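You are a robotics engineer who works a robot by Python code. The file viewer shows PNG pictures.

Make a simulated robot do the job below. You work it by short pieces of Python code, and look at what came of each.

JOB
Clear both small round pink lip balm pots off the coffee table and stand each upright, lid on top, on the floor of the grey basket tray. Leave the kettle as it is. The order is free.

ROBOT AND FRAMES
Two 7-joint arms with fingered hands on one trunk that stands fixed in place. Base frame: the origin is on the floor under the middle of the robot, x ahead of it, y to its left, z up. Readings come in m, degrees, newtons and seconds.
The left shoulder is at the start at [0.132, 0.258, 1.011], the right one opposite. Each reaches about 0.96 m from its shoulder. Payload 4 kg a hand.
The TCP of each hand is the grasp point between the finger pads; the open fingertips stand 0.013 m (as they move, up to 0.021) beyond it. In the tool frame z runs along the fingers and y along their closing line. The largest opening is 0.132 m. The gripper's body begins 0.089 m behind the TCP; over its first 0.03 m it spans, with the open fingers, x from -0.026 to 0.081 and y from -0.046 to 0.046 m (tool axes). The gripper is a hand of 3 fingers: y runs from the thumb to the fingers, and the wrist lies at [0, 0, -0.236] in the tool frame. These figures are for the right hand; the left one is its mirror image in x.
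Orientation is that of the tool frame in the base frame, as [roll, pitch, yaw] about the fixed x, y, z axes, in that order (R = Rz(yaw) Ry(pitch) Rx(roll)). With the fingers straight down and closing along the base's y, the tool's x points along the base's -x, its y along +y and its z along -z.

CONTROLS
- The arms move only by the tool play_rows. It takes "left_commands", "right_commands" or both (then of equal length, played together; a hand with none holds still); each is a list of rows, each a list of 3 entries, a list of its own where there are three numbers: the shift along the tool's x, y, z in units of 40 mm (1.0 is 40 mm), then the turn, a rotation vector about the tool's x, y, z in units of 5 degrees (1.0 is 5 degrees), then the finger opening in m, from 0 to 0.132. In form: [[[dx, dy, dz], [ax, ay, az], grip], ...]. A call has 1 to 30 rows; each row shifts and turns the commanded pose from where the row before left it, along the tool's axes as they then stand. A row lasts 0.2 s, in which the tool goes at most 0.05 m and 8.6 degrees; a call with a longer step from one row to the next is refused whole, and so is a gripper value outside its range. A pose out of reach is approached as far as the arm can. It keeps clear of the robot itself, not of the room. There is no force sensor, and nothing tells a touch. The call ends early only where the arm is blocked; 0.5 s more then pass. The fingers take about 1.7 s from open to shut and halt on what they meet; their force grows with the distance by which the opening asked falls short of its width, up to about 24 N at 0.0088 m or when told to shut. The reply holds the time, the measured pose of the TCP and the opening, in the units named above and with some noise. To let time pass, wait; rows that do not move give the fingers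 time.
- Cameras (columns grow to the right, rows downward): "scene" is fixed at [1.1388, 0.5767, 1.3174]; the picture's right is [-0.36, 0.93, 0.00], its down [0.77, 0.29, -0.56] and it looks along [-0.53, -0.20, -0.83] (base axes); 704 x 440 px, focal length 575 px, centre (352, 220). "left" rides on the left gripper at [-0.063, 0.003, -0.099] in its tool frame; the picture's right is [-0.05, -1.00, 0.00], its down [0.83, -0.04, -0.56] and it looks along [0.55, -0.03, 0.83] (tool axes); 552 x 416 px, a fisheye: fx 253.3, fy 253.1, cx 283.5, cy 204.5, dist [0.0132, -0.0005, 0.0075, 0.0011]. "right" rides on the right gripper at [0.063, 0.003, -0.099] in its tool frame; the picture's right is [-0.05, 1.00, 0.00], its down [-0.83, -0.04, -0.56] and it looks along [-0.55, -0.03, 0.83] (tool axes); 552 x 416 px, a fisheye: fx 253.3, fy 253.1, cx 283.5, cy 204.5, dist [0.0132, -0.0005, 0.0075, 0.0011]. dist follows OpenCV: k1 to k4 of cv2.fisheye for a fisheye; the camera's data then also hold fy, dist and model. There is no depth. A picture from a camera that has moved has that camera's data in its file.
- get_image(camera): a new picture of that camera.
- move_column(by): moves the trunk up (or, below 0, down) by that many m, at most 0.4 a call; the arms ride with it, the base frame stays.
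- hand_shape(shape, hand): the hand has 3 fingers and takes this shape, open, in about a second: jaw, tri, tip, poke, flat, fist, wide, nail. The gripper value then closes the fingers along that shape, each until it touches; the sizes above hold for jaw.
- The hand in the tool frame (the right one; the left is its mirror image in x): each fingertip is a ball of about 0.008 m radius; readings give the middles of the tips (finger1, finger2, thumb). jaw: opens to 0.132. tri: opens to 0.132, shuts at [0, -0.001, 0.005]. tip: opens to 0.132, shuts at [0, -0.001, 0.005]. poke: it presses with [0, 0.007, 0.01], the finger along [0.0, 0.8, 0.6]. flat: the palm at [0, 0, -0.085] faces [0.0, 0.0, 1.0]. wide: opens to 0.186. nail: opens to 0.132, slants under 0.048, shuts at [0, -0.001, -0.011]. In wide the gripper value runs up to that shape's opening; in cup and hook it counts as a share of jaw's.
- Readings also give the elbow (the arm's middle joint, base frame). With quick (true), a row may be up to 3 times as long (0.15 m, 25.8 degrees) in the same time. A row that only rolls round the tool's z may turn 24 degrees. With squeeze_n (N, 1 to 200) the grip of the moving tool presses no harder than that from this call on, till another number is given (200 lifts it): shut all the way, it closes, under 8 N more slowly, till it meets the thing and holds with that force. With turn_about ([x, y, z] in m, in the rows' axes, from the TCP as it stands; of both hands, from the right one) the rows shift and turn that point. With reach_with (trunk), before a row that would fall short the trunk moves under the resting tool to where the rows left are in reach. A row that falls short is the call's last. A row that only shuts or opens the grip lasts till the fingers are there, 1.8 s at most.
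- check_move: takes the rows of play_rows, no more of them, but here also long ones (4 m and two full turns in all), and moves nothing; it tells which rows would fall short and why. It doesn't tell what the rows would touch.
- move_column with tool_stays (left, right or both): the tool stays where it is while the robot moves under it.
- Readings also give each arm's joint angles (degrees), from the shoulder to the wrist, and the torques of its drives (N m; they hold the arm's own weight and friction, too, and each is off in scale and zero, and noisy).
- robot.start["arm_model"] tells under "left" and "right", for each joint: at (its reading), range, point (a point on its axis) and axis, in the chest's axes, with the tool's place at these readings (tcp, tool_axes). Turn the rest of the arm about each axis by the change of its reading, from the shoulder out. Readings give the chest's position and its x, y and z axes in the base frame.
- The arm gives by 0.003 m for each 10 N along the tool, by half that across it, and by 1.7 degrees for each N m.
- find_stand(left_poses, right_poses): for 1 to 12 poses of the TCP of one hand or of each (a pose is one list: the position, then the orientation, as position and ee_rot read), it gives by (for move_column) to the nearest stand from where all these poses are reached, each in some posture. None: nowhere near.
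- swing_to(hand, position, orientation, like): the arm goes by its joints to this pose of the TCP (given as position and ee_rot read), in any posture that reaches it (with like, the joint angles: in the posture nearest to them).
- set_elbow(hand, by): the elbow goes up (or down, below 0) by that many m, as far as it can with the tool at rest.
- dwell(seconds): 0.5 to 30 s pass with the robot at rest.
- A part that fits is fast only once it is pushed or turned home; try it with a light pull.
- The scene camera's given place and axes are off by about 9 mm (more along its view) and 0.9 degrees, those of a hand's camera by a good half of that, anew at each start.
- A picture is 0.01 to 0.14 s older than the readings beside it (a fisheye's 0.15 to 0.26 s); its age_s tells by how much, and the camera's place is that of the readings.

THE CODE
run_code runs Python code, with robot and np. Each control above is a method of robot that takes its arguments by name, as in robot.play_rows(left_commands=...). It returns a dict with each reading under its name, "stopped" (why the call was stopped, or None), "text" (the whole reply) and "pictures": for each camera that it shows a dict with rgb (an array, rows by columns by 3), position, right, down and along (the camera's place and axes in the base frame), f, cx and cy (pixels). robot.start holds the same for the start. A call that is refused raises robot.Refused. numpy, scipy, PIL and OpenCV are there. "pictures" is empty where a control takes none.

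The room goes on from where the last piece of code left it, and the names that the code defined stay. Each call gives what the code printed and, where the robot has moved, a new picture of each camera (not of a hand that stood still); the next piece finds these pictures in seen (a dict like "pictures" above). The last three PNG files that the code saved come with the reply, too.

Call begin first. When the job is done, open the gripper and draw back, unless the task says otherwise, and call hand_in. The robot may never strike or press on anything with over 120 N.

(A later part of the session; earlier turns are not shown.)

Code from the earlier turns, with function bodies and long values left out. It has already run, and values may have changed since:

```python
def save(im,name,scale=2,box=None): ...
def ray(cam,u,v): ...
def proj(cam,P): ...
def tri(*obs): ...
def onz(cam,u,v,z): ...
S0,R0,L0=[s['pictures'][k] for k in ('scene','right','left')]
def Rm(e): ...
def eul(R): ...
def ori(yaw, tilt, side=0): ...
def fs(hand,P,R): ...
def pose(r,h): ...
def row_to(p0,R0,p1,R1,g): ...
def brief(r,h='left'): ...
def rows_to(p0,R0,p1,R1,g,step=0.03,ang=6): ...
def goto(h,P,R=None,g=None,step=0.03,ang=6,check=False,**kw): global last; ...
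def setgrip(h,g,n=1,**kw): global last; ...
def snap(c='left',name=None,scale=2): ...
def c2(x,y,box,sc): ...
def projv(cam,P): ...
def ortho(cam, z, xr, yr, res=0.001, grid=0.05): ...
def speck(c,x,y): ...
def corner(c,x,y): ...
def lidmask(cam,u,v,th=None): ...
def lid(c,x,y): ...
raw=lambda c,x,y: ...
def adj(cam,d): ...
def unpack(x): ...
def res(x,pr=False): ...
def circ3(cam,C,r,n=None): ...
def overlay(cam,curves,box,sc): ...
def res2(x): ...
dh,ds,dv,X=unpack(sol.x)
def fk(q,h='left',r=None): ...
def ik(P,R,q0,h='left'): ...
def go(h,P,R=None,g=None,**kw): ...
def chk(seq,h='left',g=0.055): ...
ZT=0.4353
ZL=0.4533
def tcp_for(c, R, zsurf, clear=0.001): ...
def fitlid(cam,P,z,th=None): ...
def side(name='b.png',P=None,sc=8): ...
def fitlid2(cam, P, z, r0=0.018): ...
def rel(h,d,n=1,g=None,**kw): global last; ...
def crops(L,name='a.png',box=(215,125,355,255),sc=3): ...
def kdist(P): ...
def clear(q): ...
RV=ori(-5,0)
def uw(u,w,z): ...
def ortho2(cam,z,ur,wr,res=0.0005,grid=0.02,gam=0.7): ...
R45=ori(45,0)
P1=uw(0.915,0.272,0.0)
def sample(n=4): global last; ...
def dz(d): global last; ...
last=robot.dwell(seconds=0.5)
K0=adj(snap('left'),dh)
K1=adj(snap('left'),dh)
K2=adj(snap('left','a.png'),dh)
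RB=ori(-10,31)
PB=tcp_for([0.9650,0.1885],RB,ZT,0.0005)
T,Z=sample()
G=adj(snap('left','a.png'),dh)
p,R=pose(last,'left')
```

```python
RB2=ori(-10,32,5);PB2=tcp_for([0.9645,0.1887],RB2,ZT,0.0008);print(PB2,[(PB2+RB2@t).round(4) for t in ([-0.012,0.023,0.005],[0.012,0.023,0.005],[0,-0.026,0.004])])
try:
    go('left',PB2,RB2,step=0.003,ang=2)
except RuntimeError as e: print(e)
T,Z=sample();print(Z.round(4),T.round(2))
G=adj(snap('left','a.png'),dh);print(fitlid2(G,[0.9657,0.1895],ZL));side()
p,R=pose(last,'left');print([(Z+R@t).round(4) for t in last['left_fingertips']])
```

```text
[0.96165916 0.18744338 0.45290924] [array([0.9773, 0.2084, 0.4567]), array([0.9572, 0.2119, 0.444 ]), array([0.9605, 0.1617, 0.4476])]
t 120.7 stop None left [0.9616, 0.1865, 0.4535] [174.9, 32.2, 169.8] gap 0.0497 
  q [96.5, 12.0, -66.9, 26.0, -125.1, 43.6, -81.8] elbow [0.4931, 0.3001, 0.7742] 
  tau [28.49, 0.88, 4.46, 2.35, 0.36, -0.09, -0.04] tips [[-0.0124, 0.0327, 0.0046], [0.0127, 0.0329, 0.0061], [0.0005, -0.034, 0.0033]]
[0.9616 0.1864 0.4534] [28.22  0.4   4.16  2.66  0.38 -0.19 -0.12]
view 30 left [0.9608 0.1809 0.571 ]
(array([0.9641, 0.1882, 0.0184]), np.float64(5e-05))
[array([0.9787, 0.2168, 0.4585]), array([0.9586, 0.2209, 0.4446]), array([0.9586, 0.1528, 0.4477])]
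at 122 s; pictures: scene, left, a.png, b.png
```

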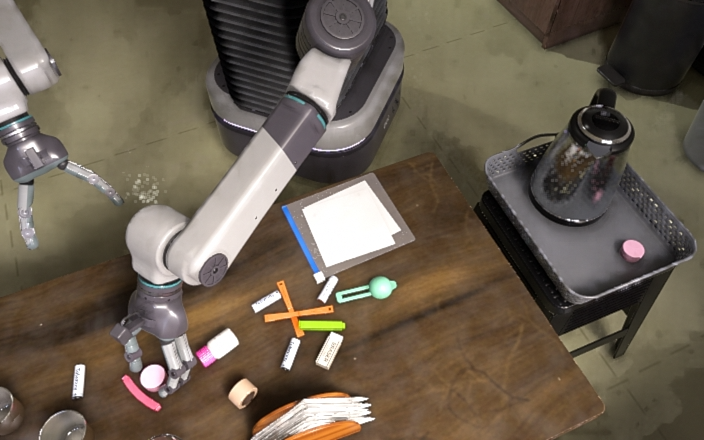

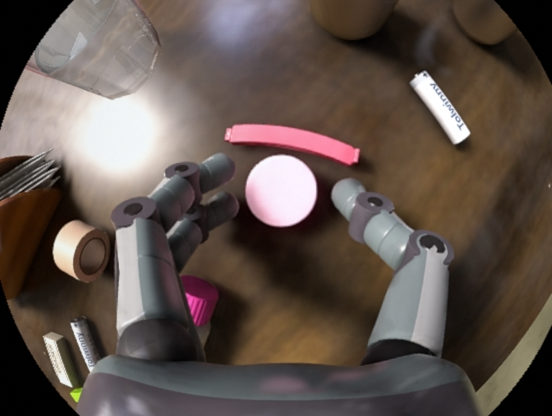

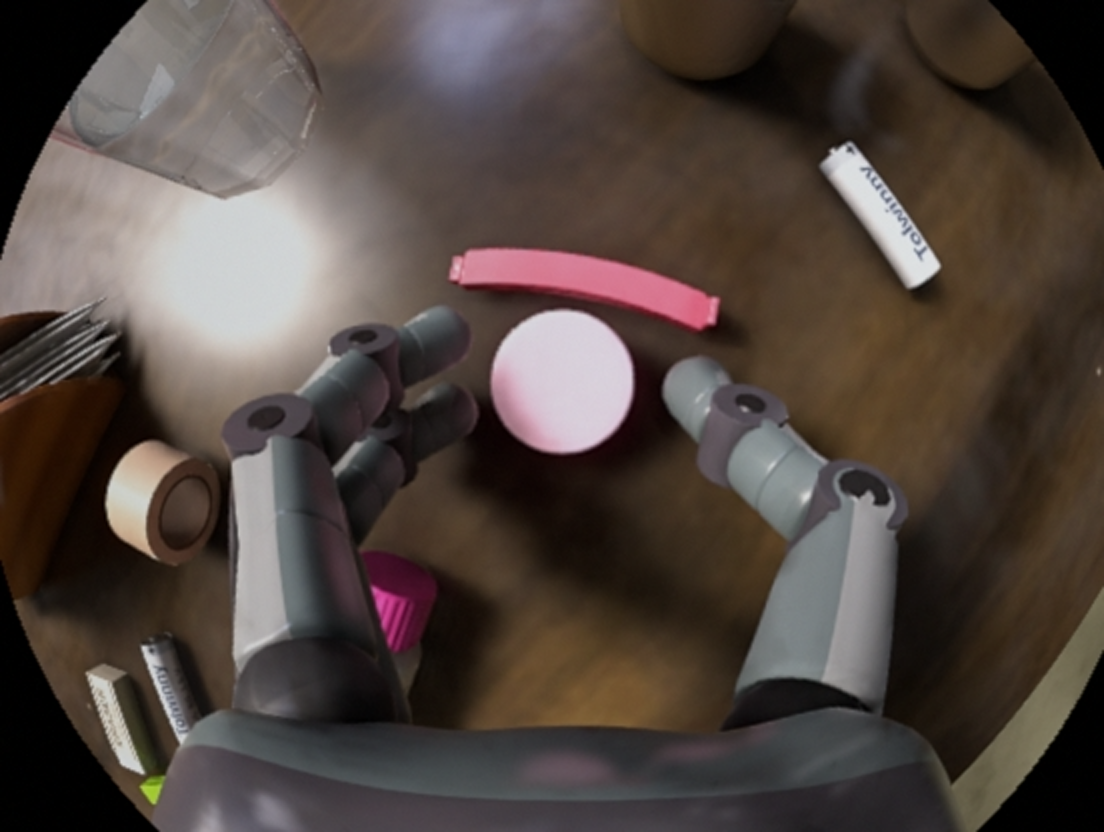

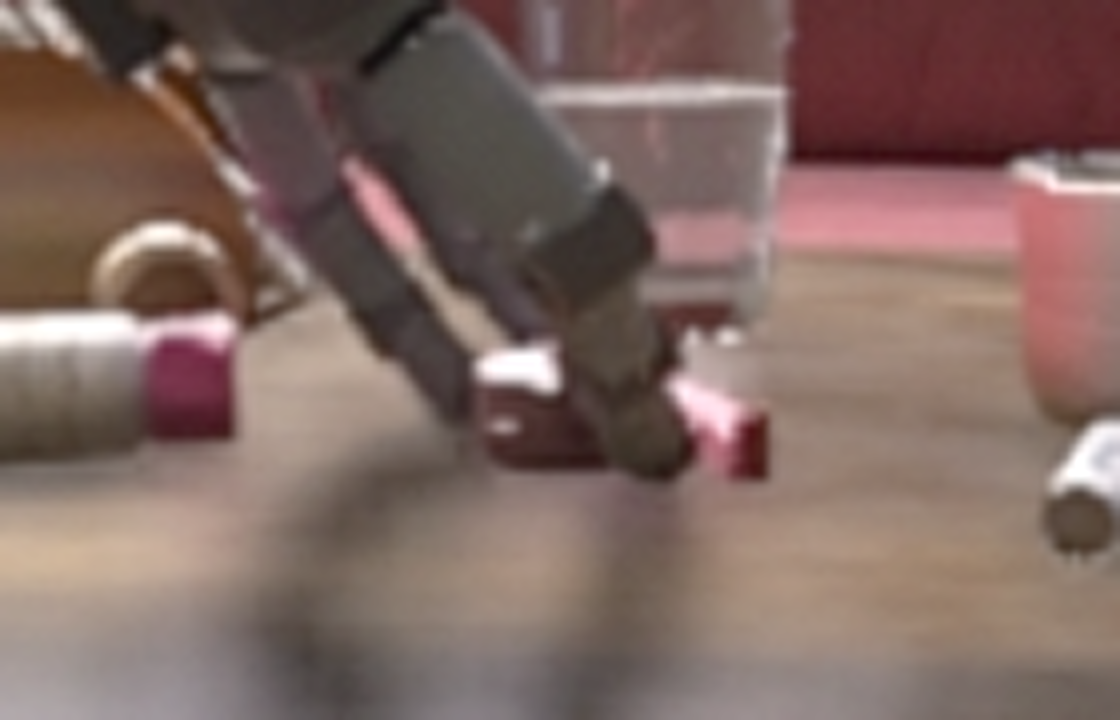

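```python
dz(0.001)
setgrip('left',0.0,squeeze_n=4)
last=robot.dwell(seconds=1.0);brief(last)
H0=adj(snap('left'),dh)
rel('left',[-0.016,-0.012,0.001],n=5)
H1=adj(snap('left'),dh);crops([G,H0,H1]);side()
```

```text
t 123.8 stop None left [0.9625, 0.1872, 0.4545] [175.0, 32.0, 169.8] gap 0.0303 
  q [96.6, 12.1, -66.9, 26.1, -125.1, 43.9, -81.7] elbow [0.4918, 0.3018, 0.7762] 
  tau [29.35, 0.74, 3.91, 3.42, 0.37, -0.33, -0.04] tips [[-0.0122, 0.024, 0.0053], [0.0122, 0.0239, 0.0053], [0.0, -0.0225, 0.0043]]
t 124.8 stop None left [0.9623, 0.1874, 0.4542] [175.0, 32.0, 169.8] gap 0.0311 
  q [96.6, 12.1, -66.9, 26.1, -125.1, 43.9, -81.7] elbow [0.492, 0.3015, 0.7758] 
  tau [29.4, 0.25, 4.04, 3.29, 0.38, -0.25, -0.12] tips [[-0.0122, 0.024, 0.0053], [0.0122, 0.0239, 0.0053], [0.0, -0.0225, 0.0043]]
view 31 left [0.9609 0.1826 0.5699]
t 126.3 stop None left [0.9459, 0.1766, 0.455] [175.0, 32.0, 169.8] gap 0.0311 
  q [95.5, 16.0, -69.6, 35.8, -127.6, 46.4, -74.2] elbow [0.4859, 0.3222, 0.7689] 
  tau [31.07, 0.41, 6.38, 2.92, 0.44, -0.43, -0.13] tips [[-0.0122, 0.024, 0.0053], [0.0122, 0.0239, 0.0053], [0.0, -0.0225, 0.0043]]
view 32 left [0.945  0.1701 0.5707]
at 126 s; pictures: scene, left, a.png, b.png
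```

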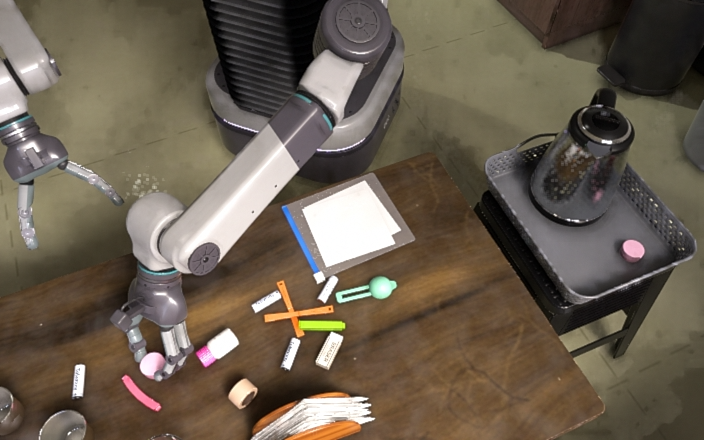

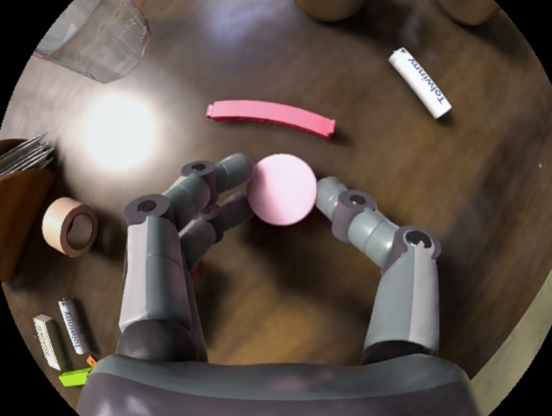

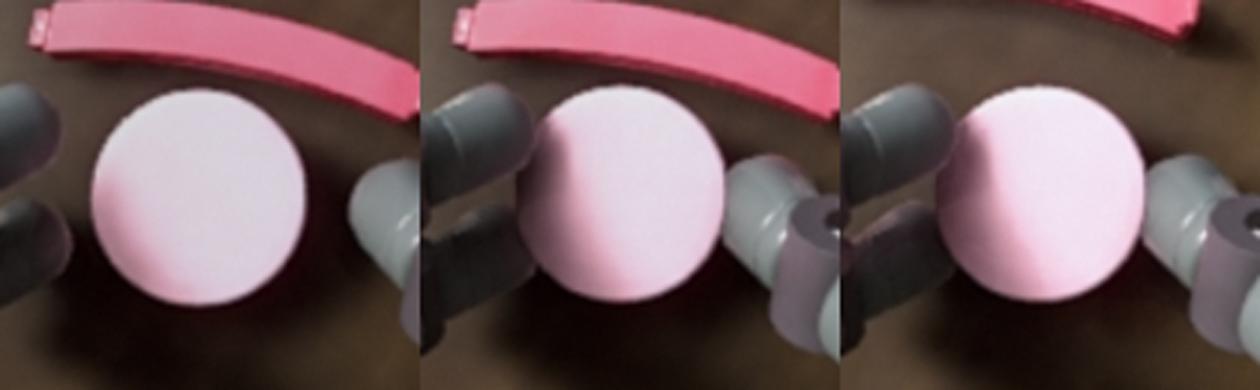

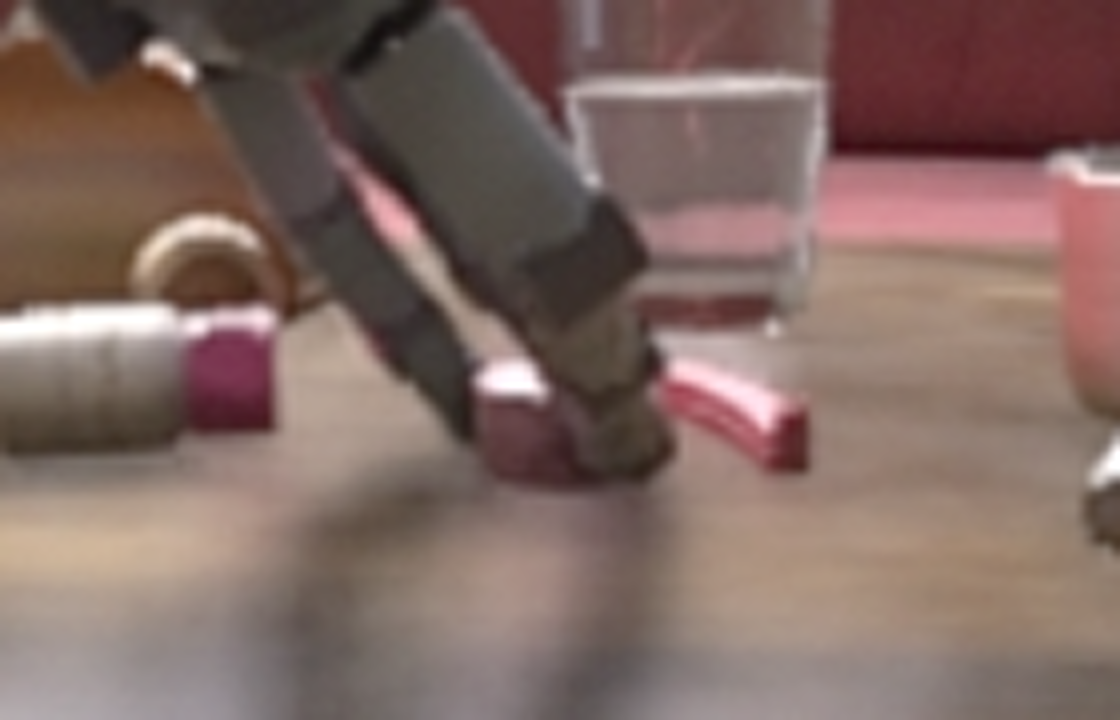

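```python
rel('left',[-0.012,-0.036,0.001],n=7)
H2=adj(snap('left'),dh)
rel('left',[-0.055,-0.003,0.0],n=8)
H3=adj(snap('left'),dh)
rel('left',[-0.06,0.0,0.0],n=8)
H4=adj(snap('left'),dh);crops([H2,H3,H4]);side(sc=7)
```

```text
t 128.2 stop None left [0.9337, 0.1413, 0.4552] [175.1, 32.0, 169.9] gap 0.0306 
  q [95.8, 14.6, -71.6, 39.2, -130.3, 48.4, -68.1] elbow [0.4844, 0.3152, 0.7682] 
  tau [30.34, 0.47, 6.44, 3.41, 0.4, -0.44, -0.25] tips [[-0.0122, 0.024, 0.0053], [0.0122, 0.0239, 0.0053], [0.0, -0.0225, 0.0043]]
view 33 left [0.9334 0.1359 0.5743]
t 130.1 stop None left [0.8768, 0.1365, 0.4562] [175.1, 32.1, 170.0] gap 0.0306 
  q [93.6, 24.3, -75.2, 60.3, -135.2, 53.9, -55.1] elbow [0.4688, 0.3703, 0.7644] 
  tau [27.95, 0.4, 8.56, 2.6, 0.23, -0.44, -0.17] tips [[-0.0122, 0.024, 0.0053], [0.0122, 0.0239, 0.0053], [0.0, -0.0225, 0.0043]]
view 34 left [0.8781 0.1308 0.5728]
t 132.2 stop None left [0.8163, 0.1369, 0.4555] [175.1, 32.1, 170.0] gap 0.0306 
  q [91.4, 31.8, -77.0, 77.0, -139.5, 58.6, -45.5] elbow [0.4474, 0.4087, 0.7608] 
  tau [25.89, 1.67, 8.86, 3.39, 0.21, -0.35, -0.15] tips [[-0.0122, 0.024, 0.0053], [0.0122, 0.0239, 0.0053], [0.0, -0.0225, 0.0043]]
view 35 left [0.817  0.1296 0.5728]
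at 132 s; pictures: scene, left, a.png, b.png
```

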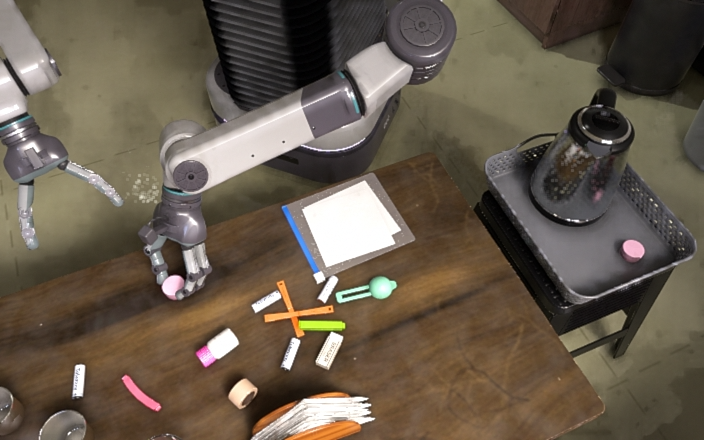

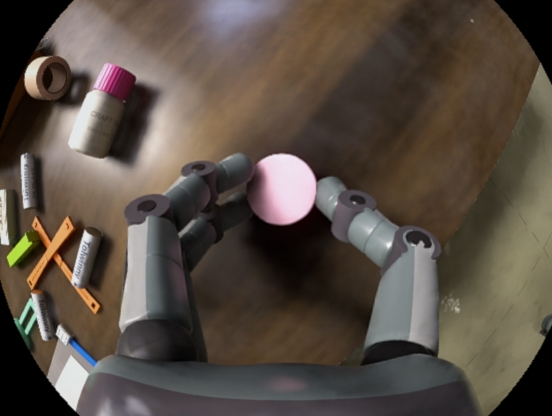

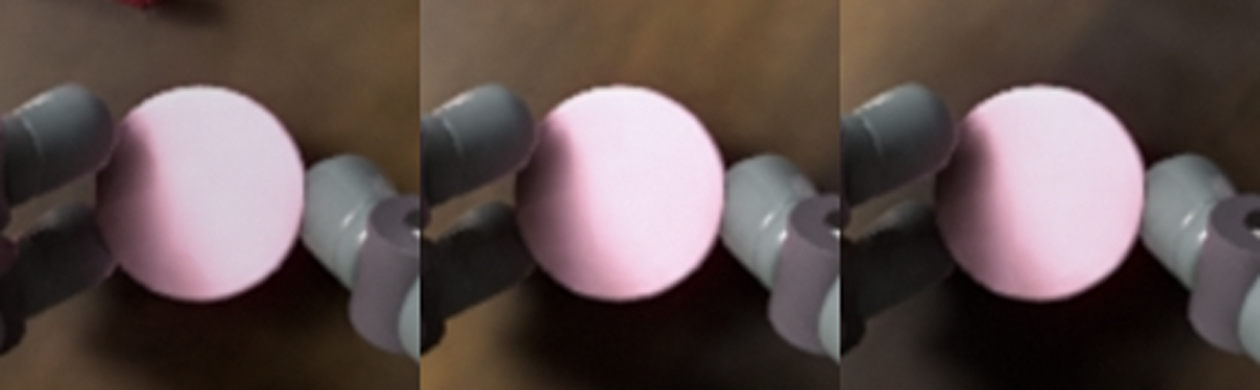

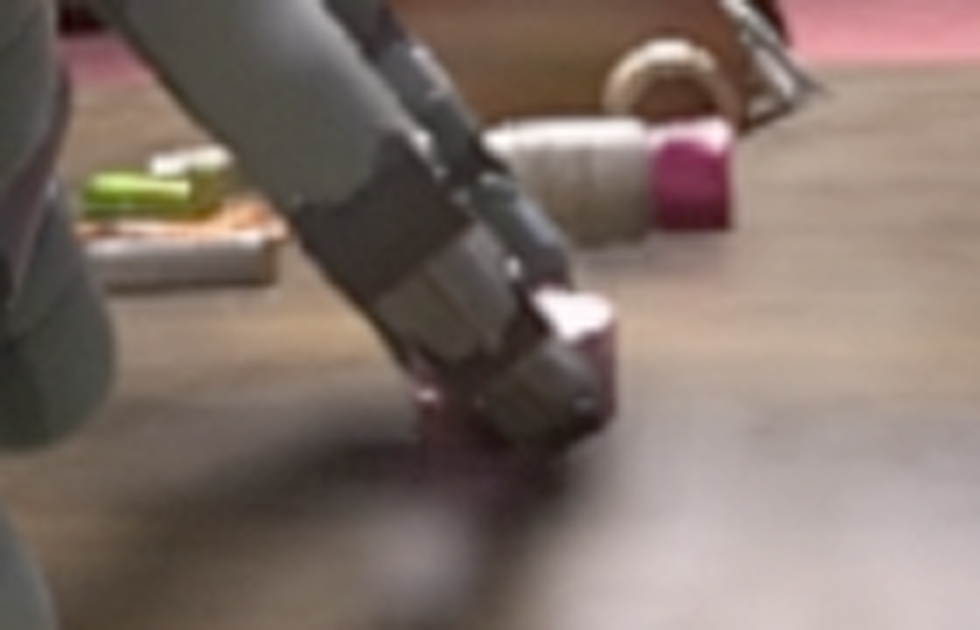

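```python
dz(-0.001)
setgrip('left',0.055)
rel('left',[0,0,0.008],n=2)
G=adj(snap('left'),dh);c,_=fitlid2(G,[0.8195,0.138],ZL);print(c,_)
PV=tcp_for(c,RV,ZT,0.002)
go('left',PV+[0,0,0.012],RV,step=0.01,ang=4)
G=adj(snap('left'),dh);c,_=fitlid2(G,c,ZL);print(c,_)
PV=tcp_for(c,RV,ZT,0.002)
go('left',PV,RV,step=0.004)
T,Z=sample(3);print(Z,T)
G=adj(snap('left'),dh);print(fitlid2(G,c,ZL))
crops([G]);side(sc=7)
```

```text
t 134.1 stop None left [0.816, 0.1356, 0.454] [175.1, 32.0, 169.9] gap 0.0537 
  q [91.3, 31.8, -77.0, 76.8, -139.5, 58.5, -45.5] elbow [0.4455, 0.4116, 0.7589] 
  tau [25.39, 1.11, 9.1, 3.21, 0.18, -0.39, -0.08] tips [[-0.0117, 0.0353, 0.0052], [0.0124, 0.0343, 0.0049], [0.0002, -0.0362, 0.0036]]
t 135.0 stop None left [0.8155, 0.1371, 0.4614] [175.2, 32.1, 169.9] gap 0.0538 
  q [91.7, 32.3, -76.8, 77.8, -139.1, 59.3, -45.5] elbow [0.4463, 0.4154, 0.7628] 
  tau [25.71, 1.04, 9.18, 3.49, 0.28, -0.32, -0.15] tips [[-0.0117, 0.0353, 0.0052], [0.0124, 0.0343, 0.0049], [0.0002, -0.0362, 0.0036]]
view 36 left [0.8168 0.1318 0.5797]
[0.8209 0.1382 0.0183] 7e-05
t 137.3 stop None left [0.8219, 0.1368, 0.4649] [179.8, -0.2, 175.0] gap 0.0538 
  q [98.3, 13.2, -70.7, 37.1, -114.7, 80.2, -72.7] elbow [0.4915, 0.3074, 0.7854] 
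  tau [30.26, 0.24, 5.62, 2.69, 0.49, -0.12, -0.27] tips [[-0.0117, 0.0353, 0.0052], [0.0124, 0.0343, 0.0049], [0.0002, -0.0362, 0.0036]]
view 37 left [0.8856 0.1337 0.5628]
[0.8193 0.1389 0.0184] 2e-05
t 138.5 stop None left [0.8208, 0.1353, 0.4491] [180.0, 0.0, 175.1] gap 0.0538 
  q [97.2, 13.0, -70.8, 36.4, -114.7, 78.6, -73.1] elbow [0.4944, 0.3028, 0.7798] 
  tau [29.53, -0.11, 5.97, 2.89, 0.39, -0.45, -0.24] tips [[-0.0117, 0.0353, 0.0052], [0.0124, 0.0343, 0.0049], [0.0002, -0.0362, 0.0036]]
[0.82093333 0.1353     0.44906667] [29.55        0.35333333  5.51666667  2.46        0.37333333 -0.25666667
 -0.10333333]
view 38 left [0.8825 0.1345 0.5485]
(array([0.8193, 0.1387, 0.0184]), np.float64(4e-05))
at 140 s; pictures: scene, left, a.png, b.png
```

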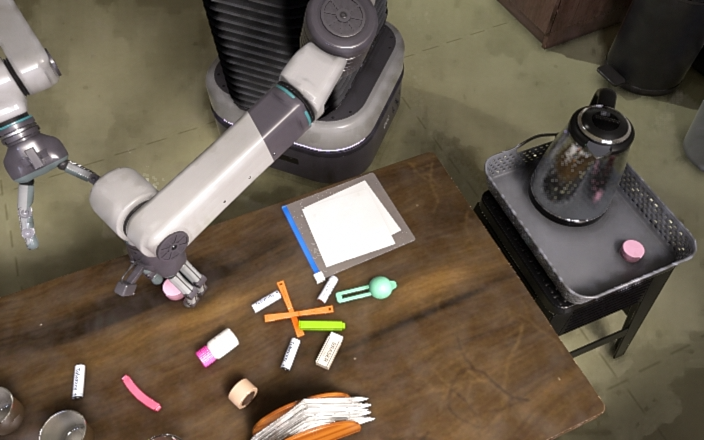

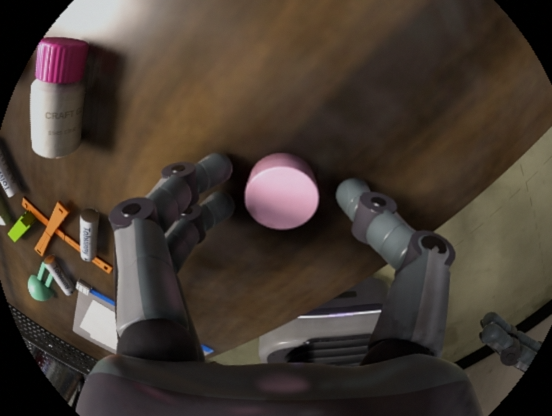

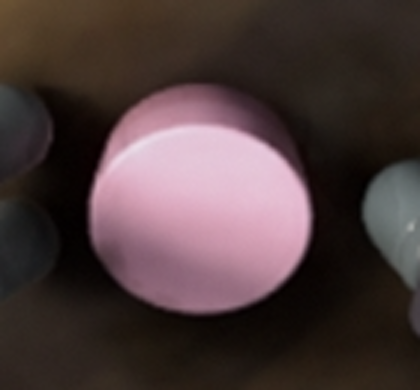

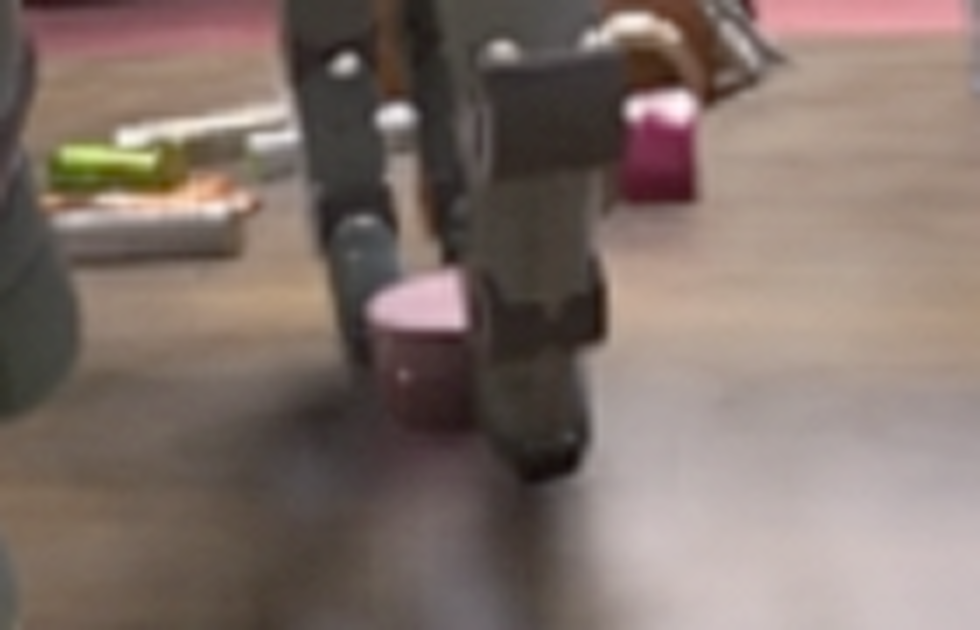

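```python
rel('left',[-0.0015,0.001,0.001])
setgrip('left',0.0,squeeze_n=9)
last=robot.dwell(seconds=0.6);brief(last)
H0=adj(snap('left'),dh)
rel('left',[-0.003,0,0.02],n=4)
H1=adj(snap('left'),dh);side(sc=7)
go('left',[0.74,0.22,0.54],ori(0,0),step=0.02)
H2=adj(snap('left'),dh);crops([H0,H1,H2])
```

```text
t 140.1 stop None left [0.8188, 0.1375, 0.4491] [180.0, 0.0, 175.0] gap 0.0546 
  q [97.1, 13.5, -70.9, 37.3, -114.7, 78.7, -72.8] elbow [0.4889, 0.3106, 0.7791] 
  tau [29.05, 0.56, 6.29, 3.0, 0.58, -0.01, -0.2] tips [[-0.0111, 0.0359, 0.0051], [0.0119, 0.036, 0.0043], [0.0002, -0.0362, 0.0036]]
t 141.4 stop None left [0.8188, 0.1378, 0.4495] [180.0, 0.0, 175.0] gap 0.0276 
  q [97.1, 13.5, -70.8, 37.3, -114.7, 78.7, -72.8] elbow [0.4889, 0.3106, 0.7791] 
  tau [28.97, 0.0, 6.27, 2.62, 0.5, -0.23, -0.22] tips [[-0.0125, 0.0264, 0.0064], [0.0116, 0.0234, 0.0058], [0.0, -0.0229, 0.0052]]
t 142.0 stop None left [0.8191, 0.1378, 0.4494] [180.0, 0.0, 175.0] gap 0.0276 
  q [97.1, 13.5, -70.8, 37.2, -114.6, 78.7, -72.9] elbow [0.4889, 0.3106, 0.7791] 
  tau [30.03, 0.64, 6.13, 2.98, 0.49, -0.19, -0.18] tips [[-0.0125, 0.0264, 0.0064], [0.012, 0.0234, 0.0049], [-0.0004, -0.0207, 0.004]]
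view 39 left [0.8816 0.1353 0.5483]
t 143.3 stop None left [0.8149, 0.1369, 0.469] [180.0, 0.0, 175.0] gap 0.028 
  q [98.0, 15.5, -70.9, 41.6, -114.2, 80.9, -70.8] elbow [0.4911, 0.3203, 0.7807] 
  tau [30.89, 0.02, 7.1, 2.61, 0.59, -0.03, -0.15] tips [[-0.0118, 0.0239, 0.005], [0.0123, 0.0224, 0.0051], [-0.0004, -0.0207, 0.004]]
view 40 left [0.8777 0.1338 0.569 ]
t 145.1 stop None left [0.7402, 0.2215, 0.5416] [180.0, 0.4, 179.9] gap 0.028 
  q [96.4, 39.5, -69.0, 75.6, -109.9, 89.0, -57.4] elbow [0.4369, 0.4535, 0.7974] 
  tau [26.43, 1.65, 9.97, 2.28, 0.55, -0.02, -0.22] tips [[-0.0118, 0.0239, 0.005], [0.0123, 0.0224, 0.0051], [-0.0004, -0.0207, 0.004]]
view 41 left [0.8019 0.224  0.6412]
at 145 s; pictures: scene, left, b.png, a.png
```

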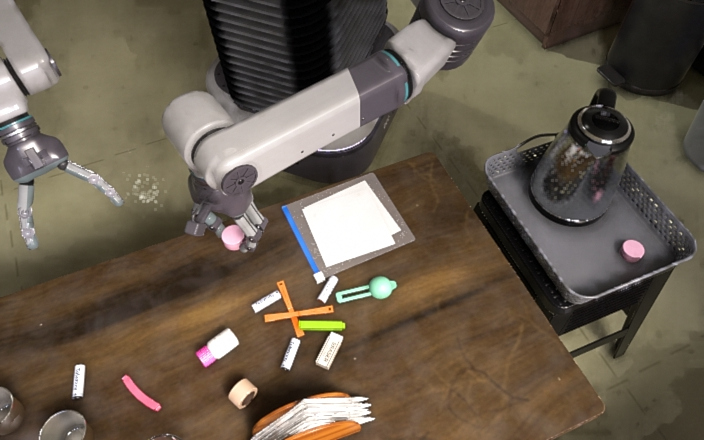

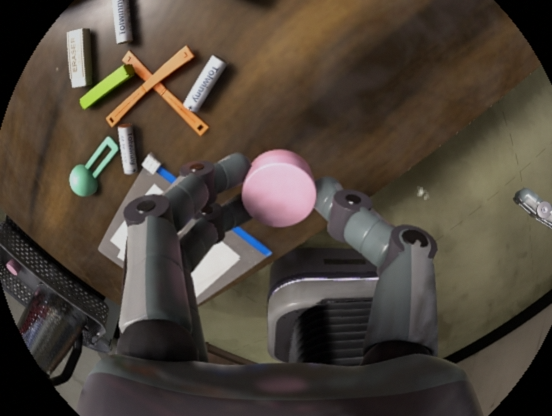

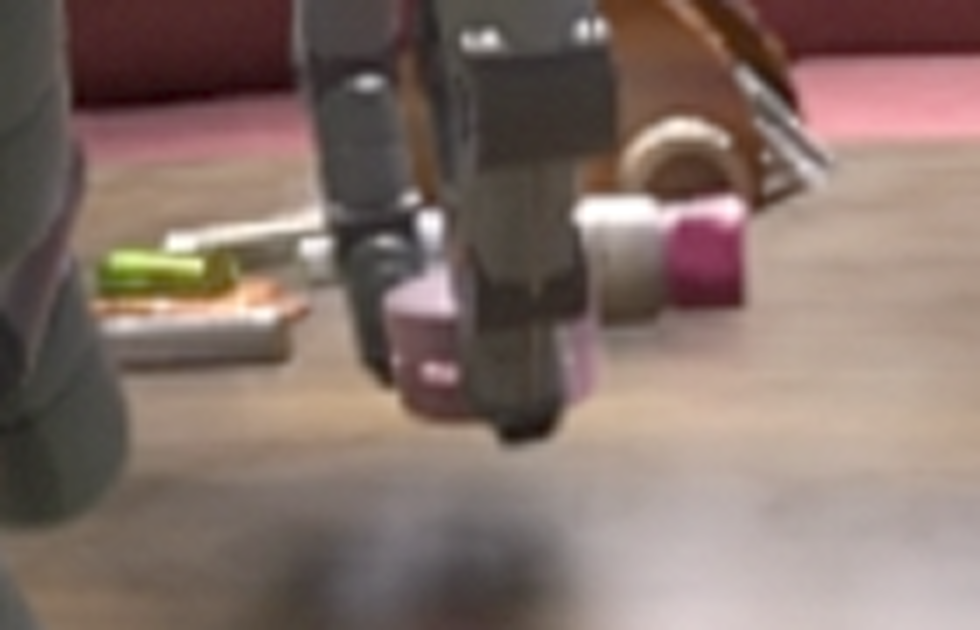

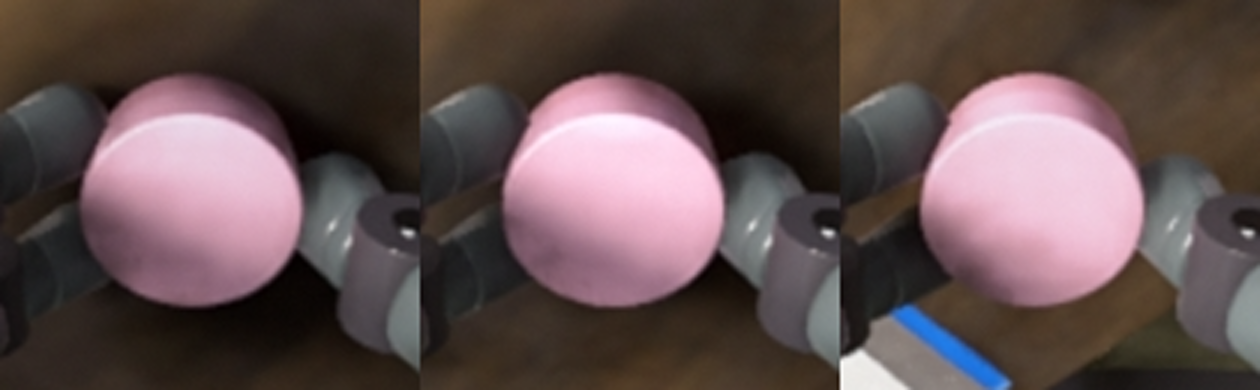

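```python
go('left',[0.65,0.45,0.55],ori(20,0),step=0.025)
go('left',[0.60,0.66,0.55],R45,step=0.025)
P2=uw(0.917,0.196,0.0)
go('left',P2+[0,0,0.525],R45,step=0.02);print(clear(last['left_joint angles']))
go('left',P2+[0,0,0.475],R45,step=0.01);print(clear(last['left_joint angles']))
go('left',P2+[0,0,0.446],R45,step=0.008);print(clear(last['left_joint angles']))
U5=adj(snap('left','a.png'),dh)
Sx=robot.get_image(camera='scene')['pictures']['scene'];save(Sx['rgb'],'b.png',4,(470,40,704,320))
```

```text
t 147.5 stop None left [0.6478, 0.4513, 0.5498] [179.7, -0.4, -160.1] gap 0.028 
  q [86.3, 71.9, -62.9, 87.9, -100.2, 83.5, -55.8] elbow [0.2958, 0.5722, 0.8405] 
  tau [18.93, 6.19, 10.12, 0.79, 0.47, 0.04, -0.12] tips [[-0.0118, 0.0239, 0.005], [0.0123, 0.0224, 0.0051], [-0.0004, -0.0207, 0.004]]
t 149.7 stop None left [0.5985, 0.659, 0.5482] [-179.8, -0.1, -134.8] gap 0.0277 
  q [78.6, 84.0, -60.1, 69.6, -89.2, 76.6, -60.4] elbow [0.2331, 0.5952, 0.8746] 
  tau [14.24, 10.74, 9.91, -1.17, 0.43, -0.06, -0.1] tips [[-0.0118, 0.0239, 0.005], [0.0123, 0.0224, 0.0051], [-0.0004, -0.0207, 0.004]]
t 151.8 stop None left [0.5118, 0.7862, 0.5256] [180.0, 0.4, -134.8] gap 0.0277 
  q [69.1, 90.3, -63.7, 55.5, -74.4, 68.4, -82.4] elbow [0.2066, 0.5984, 0.8933] 
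  tau [9.67, 13.91, 7.77, -3.86, 0.38, -0.14, -0.18] tips [[-0.0118, 0.0239, 0.005], [0.0123, 0.0224, 0.0051], [-0.0004, -0.0207, 0.004]]
{'fore': np.float64(0.176), 'hand': np.float64(0.099), 'elbow': [0.207, 0.598, 0.893], 'wrist': [0.506, 0.785, 0.768]}
t 153.4 stop None left [0.5084, 0.788, 0.4754] [-179.9, -0.3, -135.1] gap 0.0277 
  q [65.9, 85.6, -64.8, 50.5, -72.5, 64.6, -85.1] elbow [0.2189, 0.5929, 0.8688] 
  tau [10.68, 13.84, 7.06, -4.12, 0.37, -0.09, -0.09] tips [[-0.0118, 0.0239, 0.005], [0.0123, 0.0224, 0.0051], [-0.0004, -0.0207, 0.004]]
{'fore': np.float64(0.134), 'hand': np.float64(0.091), 'elbow': [0.221, 0.595, 0.868], 'wrist': [0.505, 0.787, 0.718]}
t 154.7 stop None left [0.5096, 0.7868, 0.4468] [-179.9, -0.3, -135.1] gap 0.0276 
  q [64.4, 82.2, -65.0, 47.0, -72.1, 62.6, -86.4] elbow [0.2265, 0.5928, 0.85] 
  tau [9.79, 14.91, 6.4, -3.25, 0.5, -0.16, -0.13] tips [[-0.0118, 0.0239, 0.005], [0.0123, 0.0224, 0.0051], [-0.0004, -0.0207, 0.004]]
{'fore': np.float64(0.109), 'hand': np.float64(0.088), 'elbow': [0.231, 0.591, 0.85], 'wrist': [0.507, 0.786, 0.688]}
view 42 left [0.5525 0.8323 0.546 ]
at 155 s; pictures: scene, left, a.png, b.png
```

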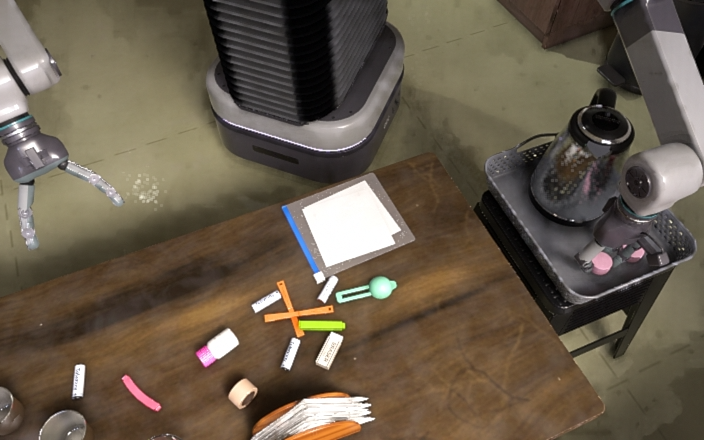

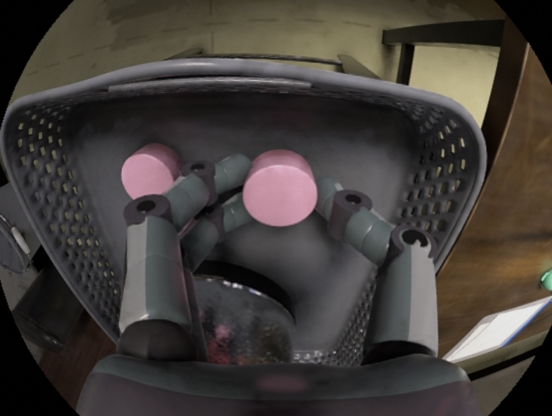

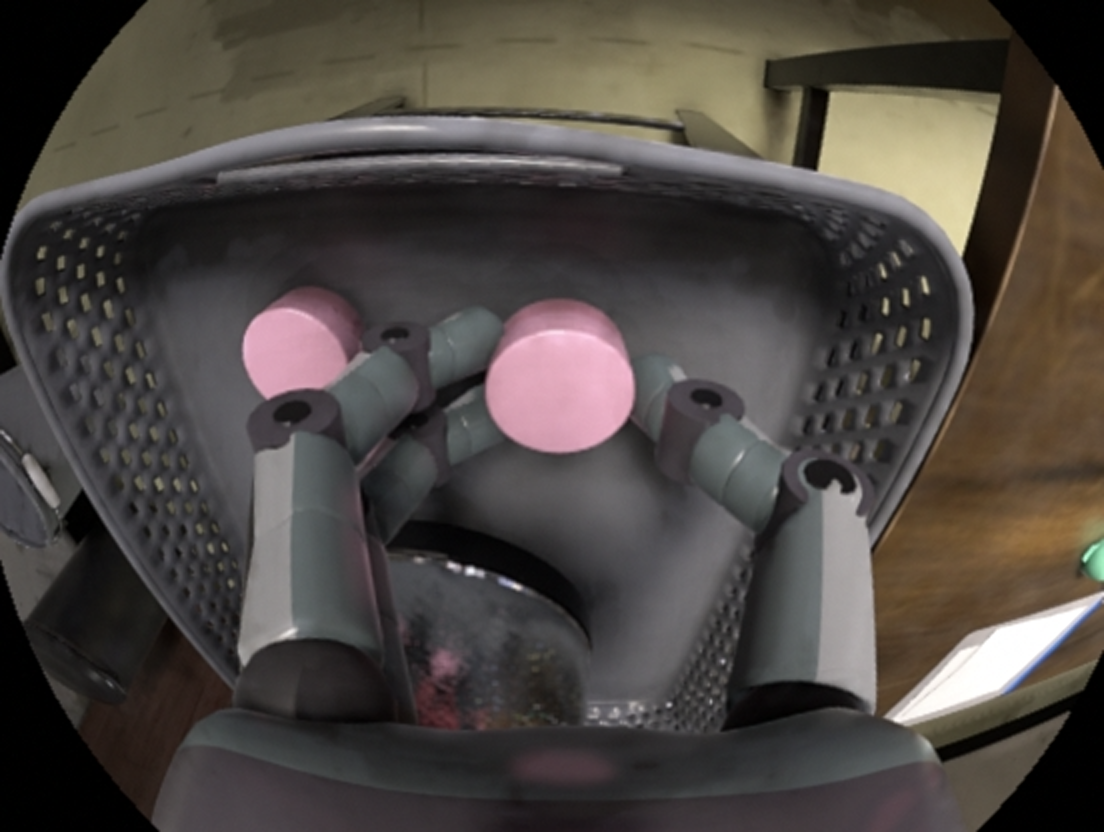

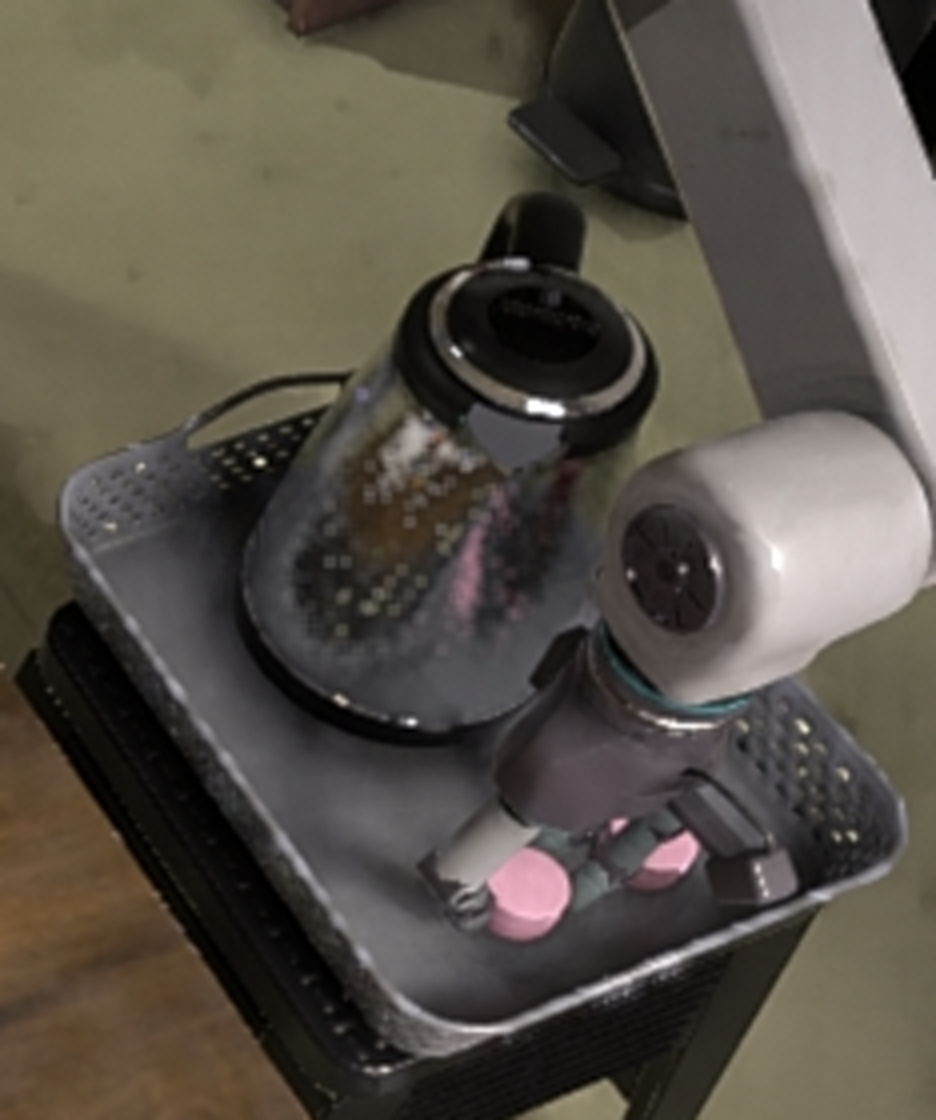

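```python
rel('left',[0.003,-0.003,-0.007],n=2)
T0,Z=sample();print(Z.round(4),T0.round(2))
for i in range(7):
    dz(-0.0018);T,Z=sample();print(Z.round(4),(T-T0).round(2),last['left_finger_gap'])
    if (T0-T)[:3].sum()>2.2 or Z[2]<0.4305:break
```

```text
t 155.4 stop None left [0.5131, 0.7841, 0.4379] [-179.9, -0.3, -135.1] gap 0.0276 
  q [64.5, 81.0, -65.0, 46.2, -72.6, 62.3, -86.1] elbow [0.2344, 0.5873, 0.8453] 
  tau [11.85, 14.5, 6.84, -3.87, 0.36, -0.3, -0.11] tips [[-0.0118, 0.0239, 0.005], [0.0123, 0.0224, 0.0051], [-0.0004, -0.0207, 0.004]]
[0.5131 0.7843 0.4382] [10.97 14.51  6.54 -3.52  0.43 -0.15 -0.16]
[0.512  0.7825 0.4373] [ 0.32  0.12  0.17 -0.08 -0.   -0.01 -0.  ] 0.0276
[0.5137 0.7814 0.4341] [0.33 0.42 0.33 0.01 0.04 0.02 0.03] 0.0275
[0.5136 0.7827 0.4332] [-0.19 -0.41 -0.19  0.23 -0.01  0.    0.  ] 0.0275
[0.5137 0.7824 0.433 ] [-1.81 -0.7  -1.3   0.18 -0.18  0.07 -0.01] 0.0276
at 164 s; pictures: scene, left
```

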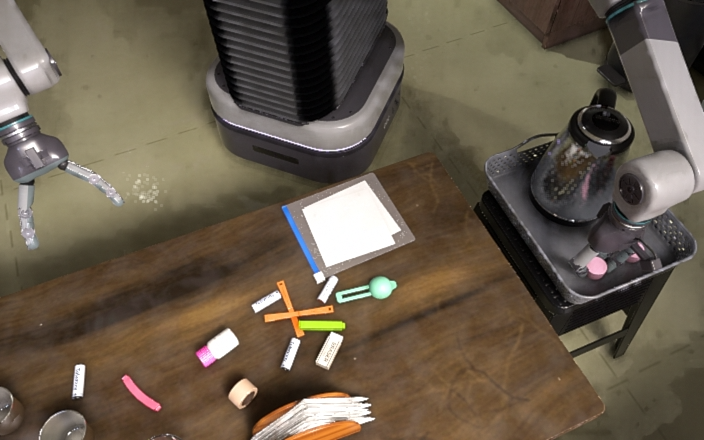

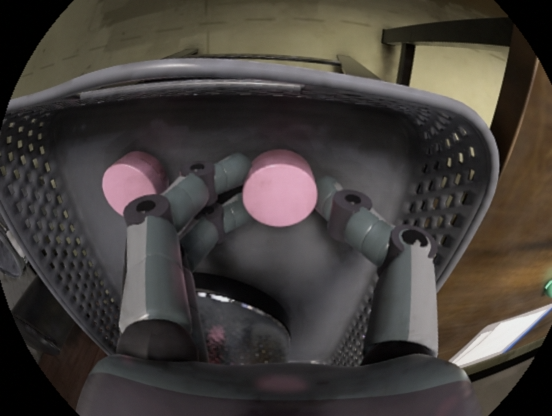

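```python
dz(0.0007)
setgrip('left',0.045)
last=robot.dwell(seconds=0.6);brief(last)
K0=adj(snap('left'),dh)
rel('left',[0,0,0.03],n=5)
K1=adj(snap('left'),dh)
p,R=pose(last,'left')
go('left',[p[0],p[1],0.54],R45,step=0.015)
K2=adj(snap('left','a.png'),dh)
for k in (K0,K1,K2): print(fitlid2(k,[0.511,0.786],0.437),fitlid2(k,[0.4523,0.8415],0.437))
crops([K0,K1],'b.png')
```

```text
t 165.7 stop None left [0.5123, 0.784, 0.4324] [180.0, -0.2, -135.1] gap 0.0523 
  q [64.0, 80.4, -65.0, 45.5, -72.4, 61.7, -86.5] elbow [0.234, 0.5882, 0.8406] 
  tau [9.59, 13.31, 5.55, -3.22, 0.4, -0.1, -0.2] tips [[-0.0125, 0.0363, 0.0049], [0.0119, 0.031, 0.0048], [-0.0005, -0.035, 0.0046]]
t 166.4 stop None left [0.5124, 0.7823, 0.4322] [180.0, -0.2, -135.1] gap 0.0434 
  q [64.1, 80.4, -65.0, 45.6, -72.5, 61.8, -86.4] elbow [0.234, 0.5882, 0.8406] 
  tau [9.68, 14.06, 5.55, -4.5, 0.21, -0.06, -0.13] tips [[-0.0113, 0.0288, 0.0048], [0.0116, 0.0297, 0.0049], [-0.0007, -0.031, 0.0046]]
view 43 left [0.556  0.828  0.5319]
t 167.8 stop None left [0.5132, 0.7821, 0.4624] [180.0, -0.3, -135.1] gap 0.045 
  q [65.1, 83.9, -64.2, 49.6, -73.3, 63.8, -84.6] elbow [0.2233, 0.5941, 0.8587] 
  tau [10.76, 14.23, 6.69, -3.72, 0.43, -0.1, -0.18] tips [[-0.0118, 0.0308, 0.0053], [0.0121, 0.0311, 0.0051], [-0.0007, -0.031, 0.0046]]
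view 44 left [0.5568 0.8291 0.5608]
t 169.5 stop None left [0.5121, 0.7841, 0.5393] [-179.8, 0.3, -135.1] gap 0.045 
  q [67.6, 91.4, -60.8, 57.1, -75.0, 69.8, -81.7] elbow [0.2022, 0.6002, 0.8975] 
  tau [10.21, 13.91, 8.52, -3.46, 0.51, 0.0, -0.22] tips [[-0.0118, 0.0308, 0.0053], [0.0121, 0.0311, 0.0051], [-0.0007, -0.031, 0.0046]]
view 45 left [0.5552 0.8291 0.6397]
(array([0.5128, 0.7851, 0.0184]), np.float64(5e-05)) (array([0.4525, 0.8428, 0.0185]), np.float64(0.00014))
(array([0.5125, 0.7859, 0.0184]), np.float64(3e-05)) (array([0.4521, 0.8441, 0.0184]), np.float64(0.00015))
(array([0.5122, 0.7873, 0.0184]), np.float64(2e-05)) (array([0.4522, 0.8446, 0.0183]), np.float64(0.00011))
at 169 s; pictures: scene, left, a.png, b.png
```

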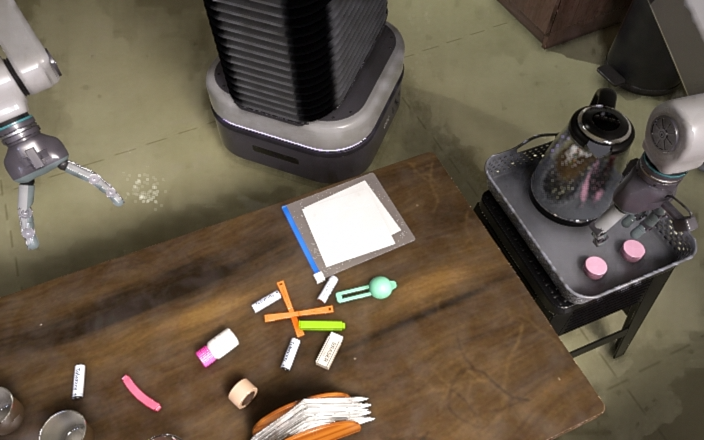

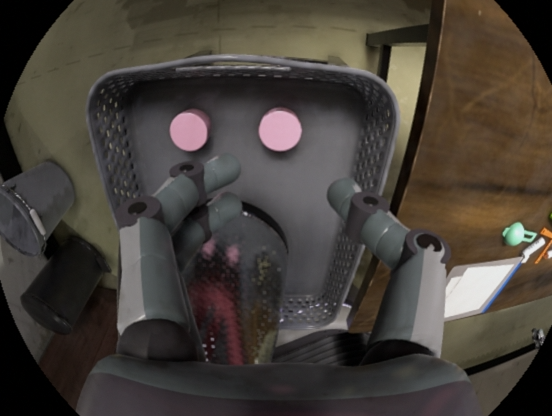

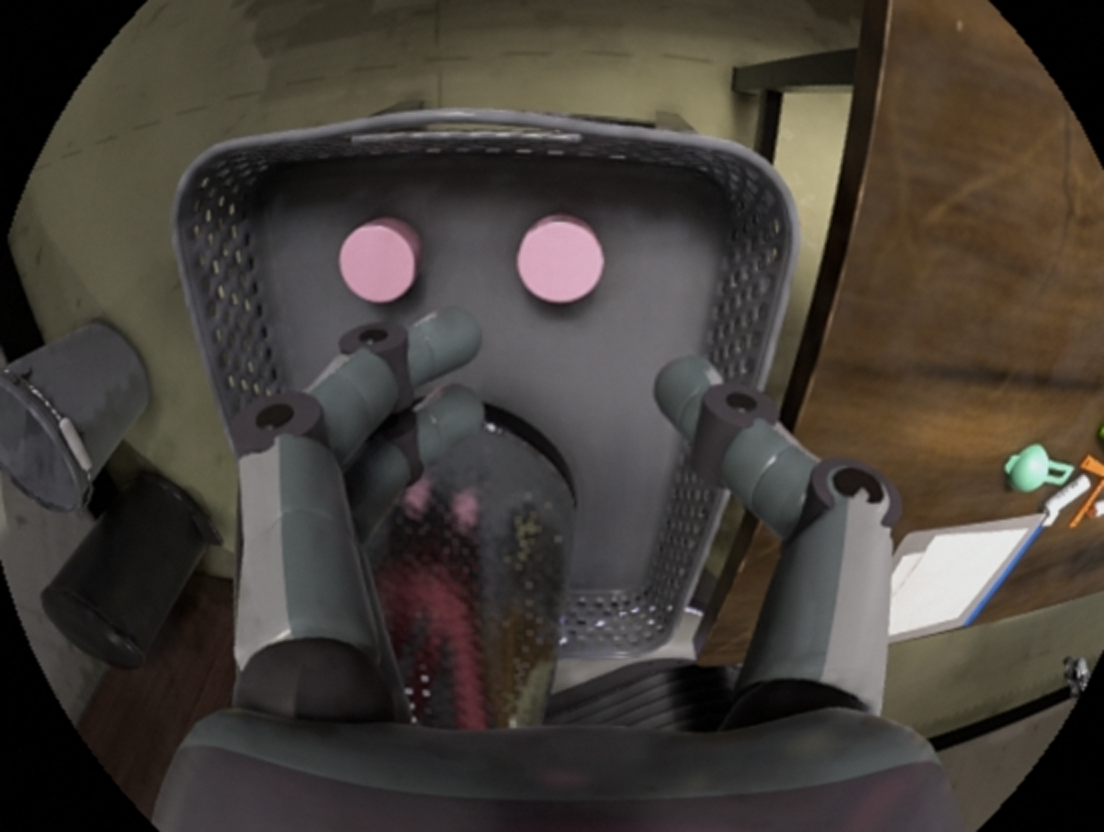

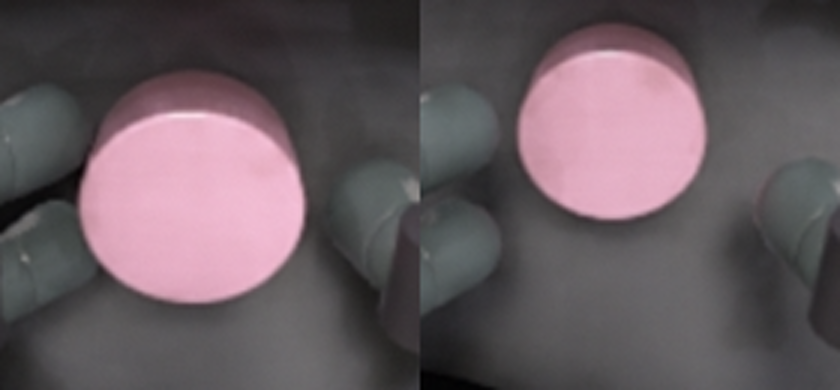

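```python
go('left',[0.59,0.68,0.60],R45,step=0.025)
go('left',[0.58,0.48,0.68],ori(20,0),g=0.12)
go('right',[0.68,-0.13,0.64],ori(30,15))
last=robot.dwell(seconds=2)
Sx=robot.get_image(camera='scene')['pictures']['scene']
a=S0['rgb'].astype(float);b=Sx['rgb'].astype(float);b*=np.median(a)/np.median(b)
save(np.clip(np.abs(a-b)*2,0,255).astype('u1'),'a.png',2)
save(Sx['rgb'],'b.png',5,(470,80,704,320))
```

```text
t 171.6 stop None left [0.5905, 0.6797, 0.5989] [179.8, -0.1, -134.5] gap 0.045 
  q [75.7, 86.3, -50.9, 69.2, -90.3, 83.0, -62.6] elbow [0.2244, 0.5975, 0.8866] 
  tau [12.45, 11.13, 9.56, -0.63, 0.64, -0.18, -0.15] tips [[-0.0118, 0.0308, 0.0053], [0.0121, 0.0311, 0.0051], [-0.0007, -0.031, 0.0046]]
t 173.7 stop None left [0.5787, 0.4789, 0.6807] [179.6, 0.1, -160.1] gap 0.1197 
  q [78.3, 87.9, -43.5, 102.1, -91.2, 93.5, -56.5] elbow [0.218, 0.5971, 0.8984] 
  tau [14.25, 8.07, 9.86, -0.8, 0.53, -0.11, -0.23] tips [[-0.0124, 0.0687, 0.0045], [0.0122, 0.0675, 0.0054], [0.0005, -0.0692, 0.004]]
t 175.5 stop None right [0.6809, -0.13, 0.6388] [-179.9, 14.7, -150.0] gap 0.1321 
  q [102.6, 46.9, -77.3, 121.5, 68.3, -84.7, -47.3] elbow [0.423, -0.4817, 0.8308] 
  tau [22.49, 2.9, 9.22, 2.42, -1.36, -0.06, 0.11] tips [[0.012, 0.0742, 0.0048], [-0.0119, 0.0738, 0.0044], [-0.0001, -0.0749, 0.0044]]
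at 177 s; pictures: scene, right, left, a.png, b.png
```

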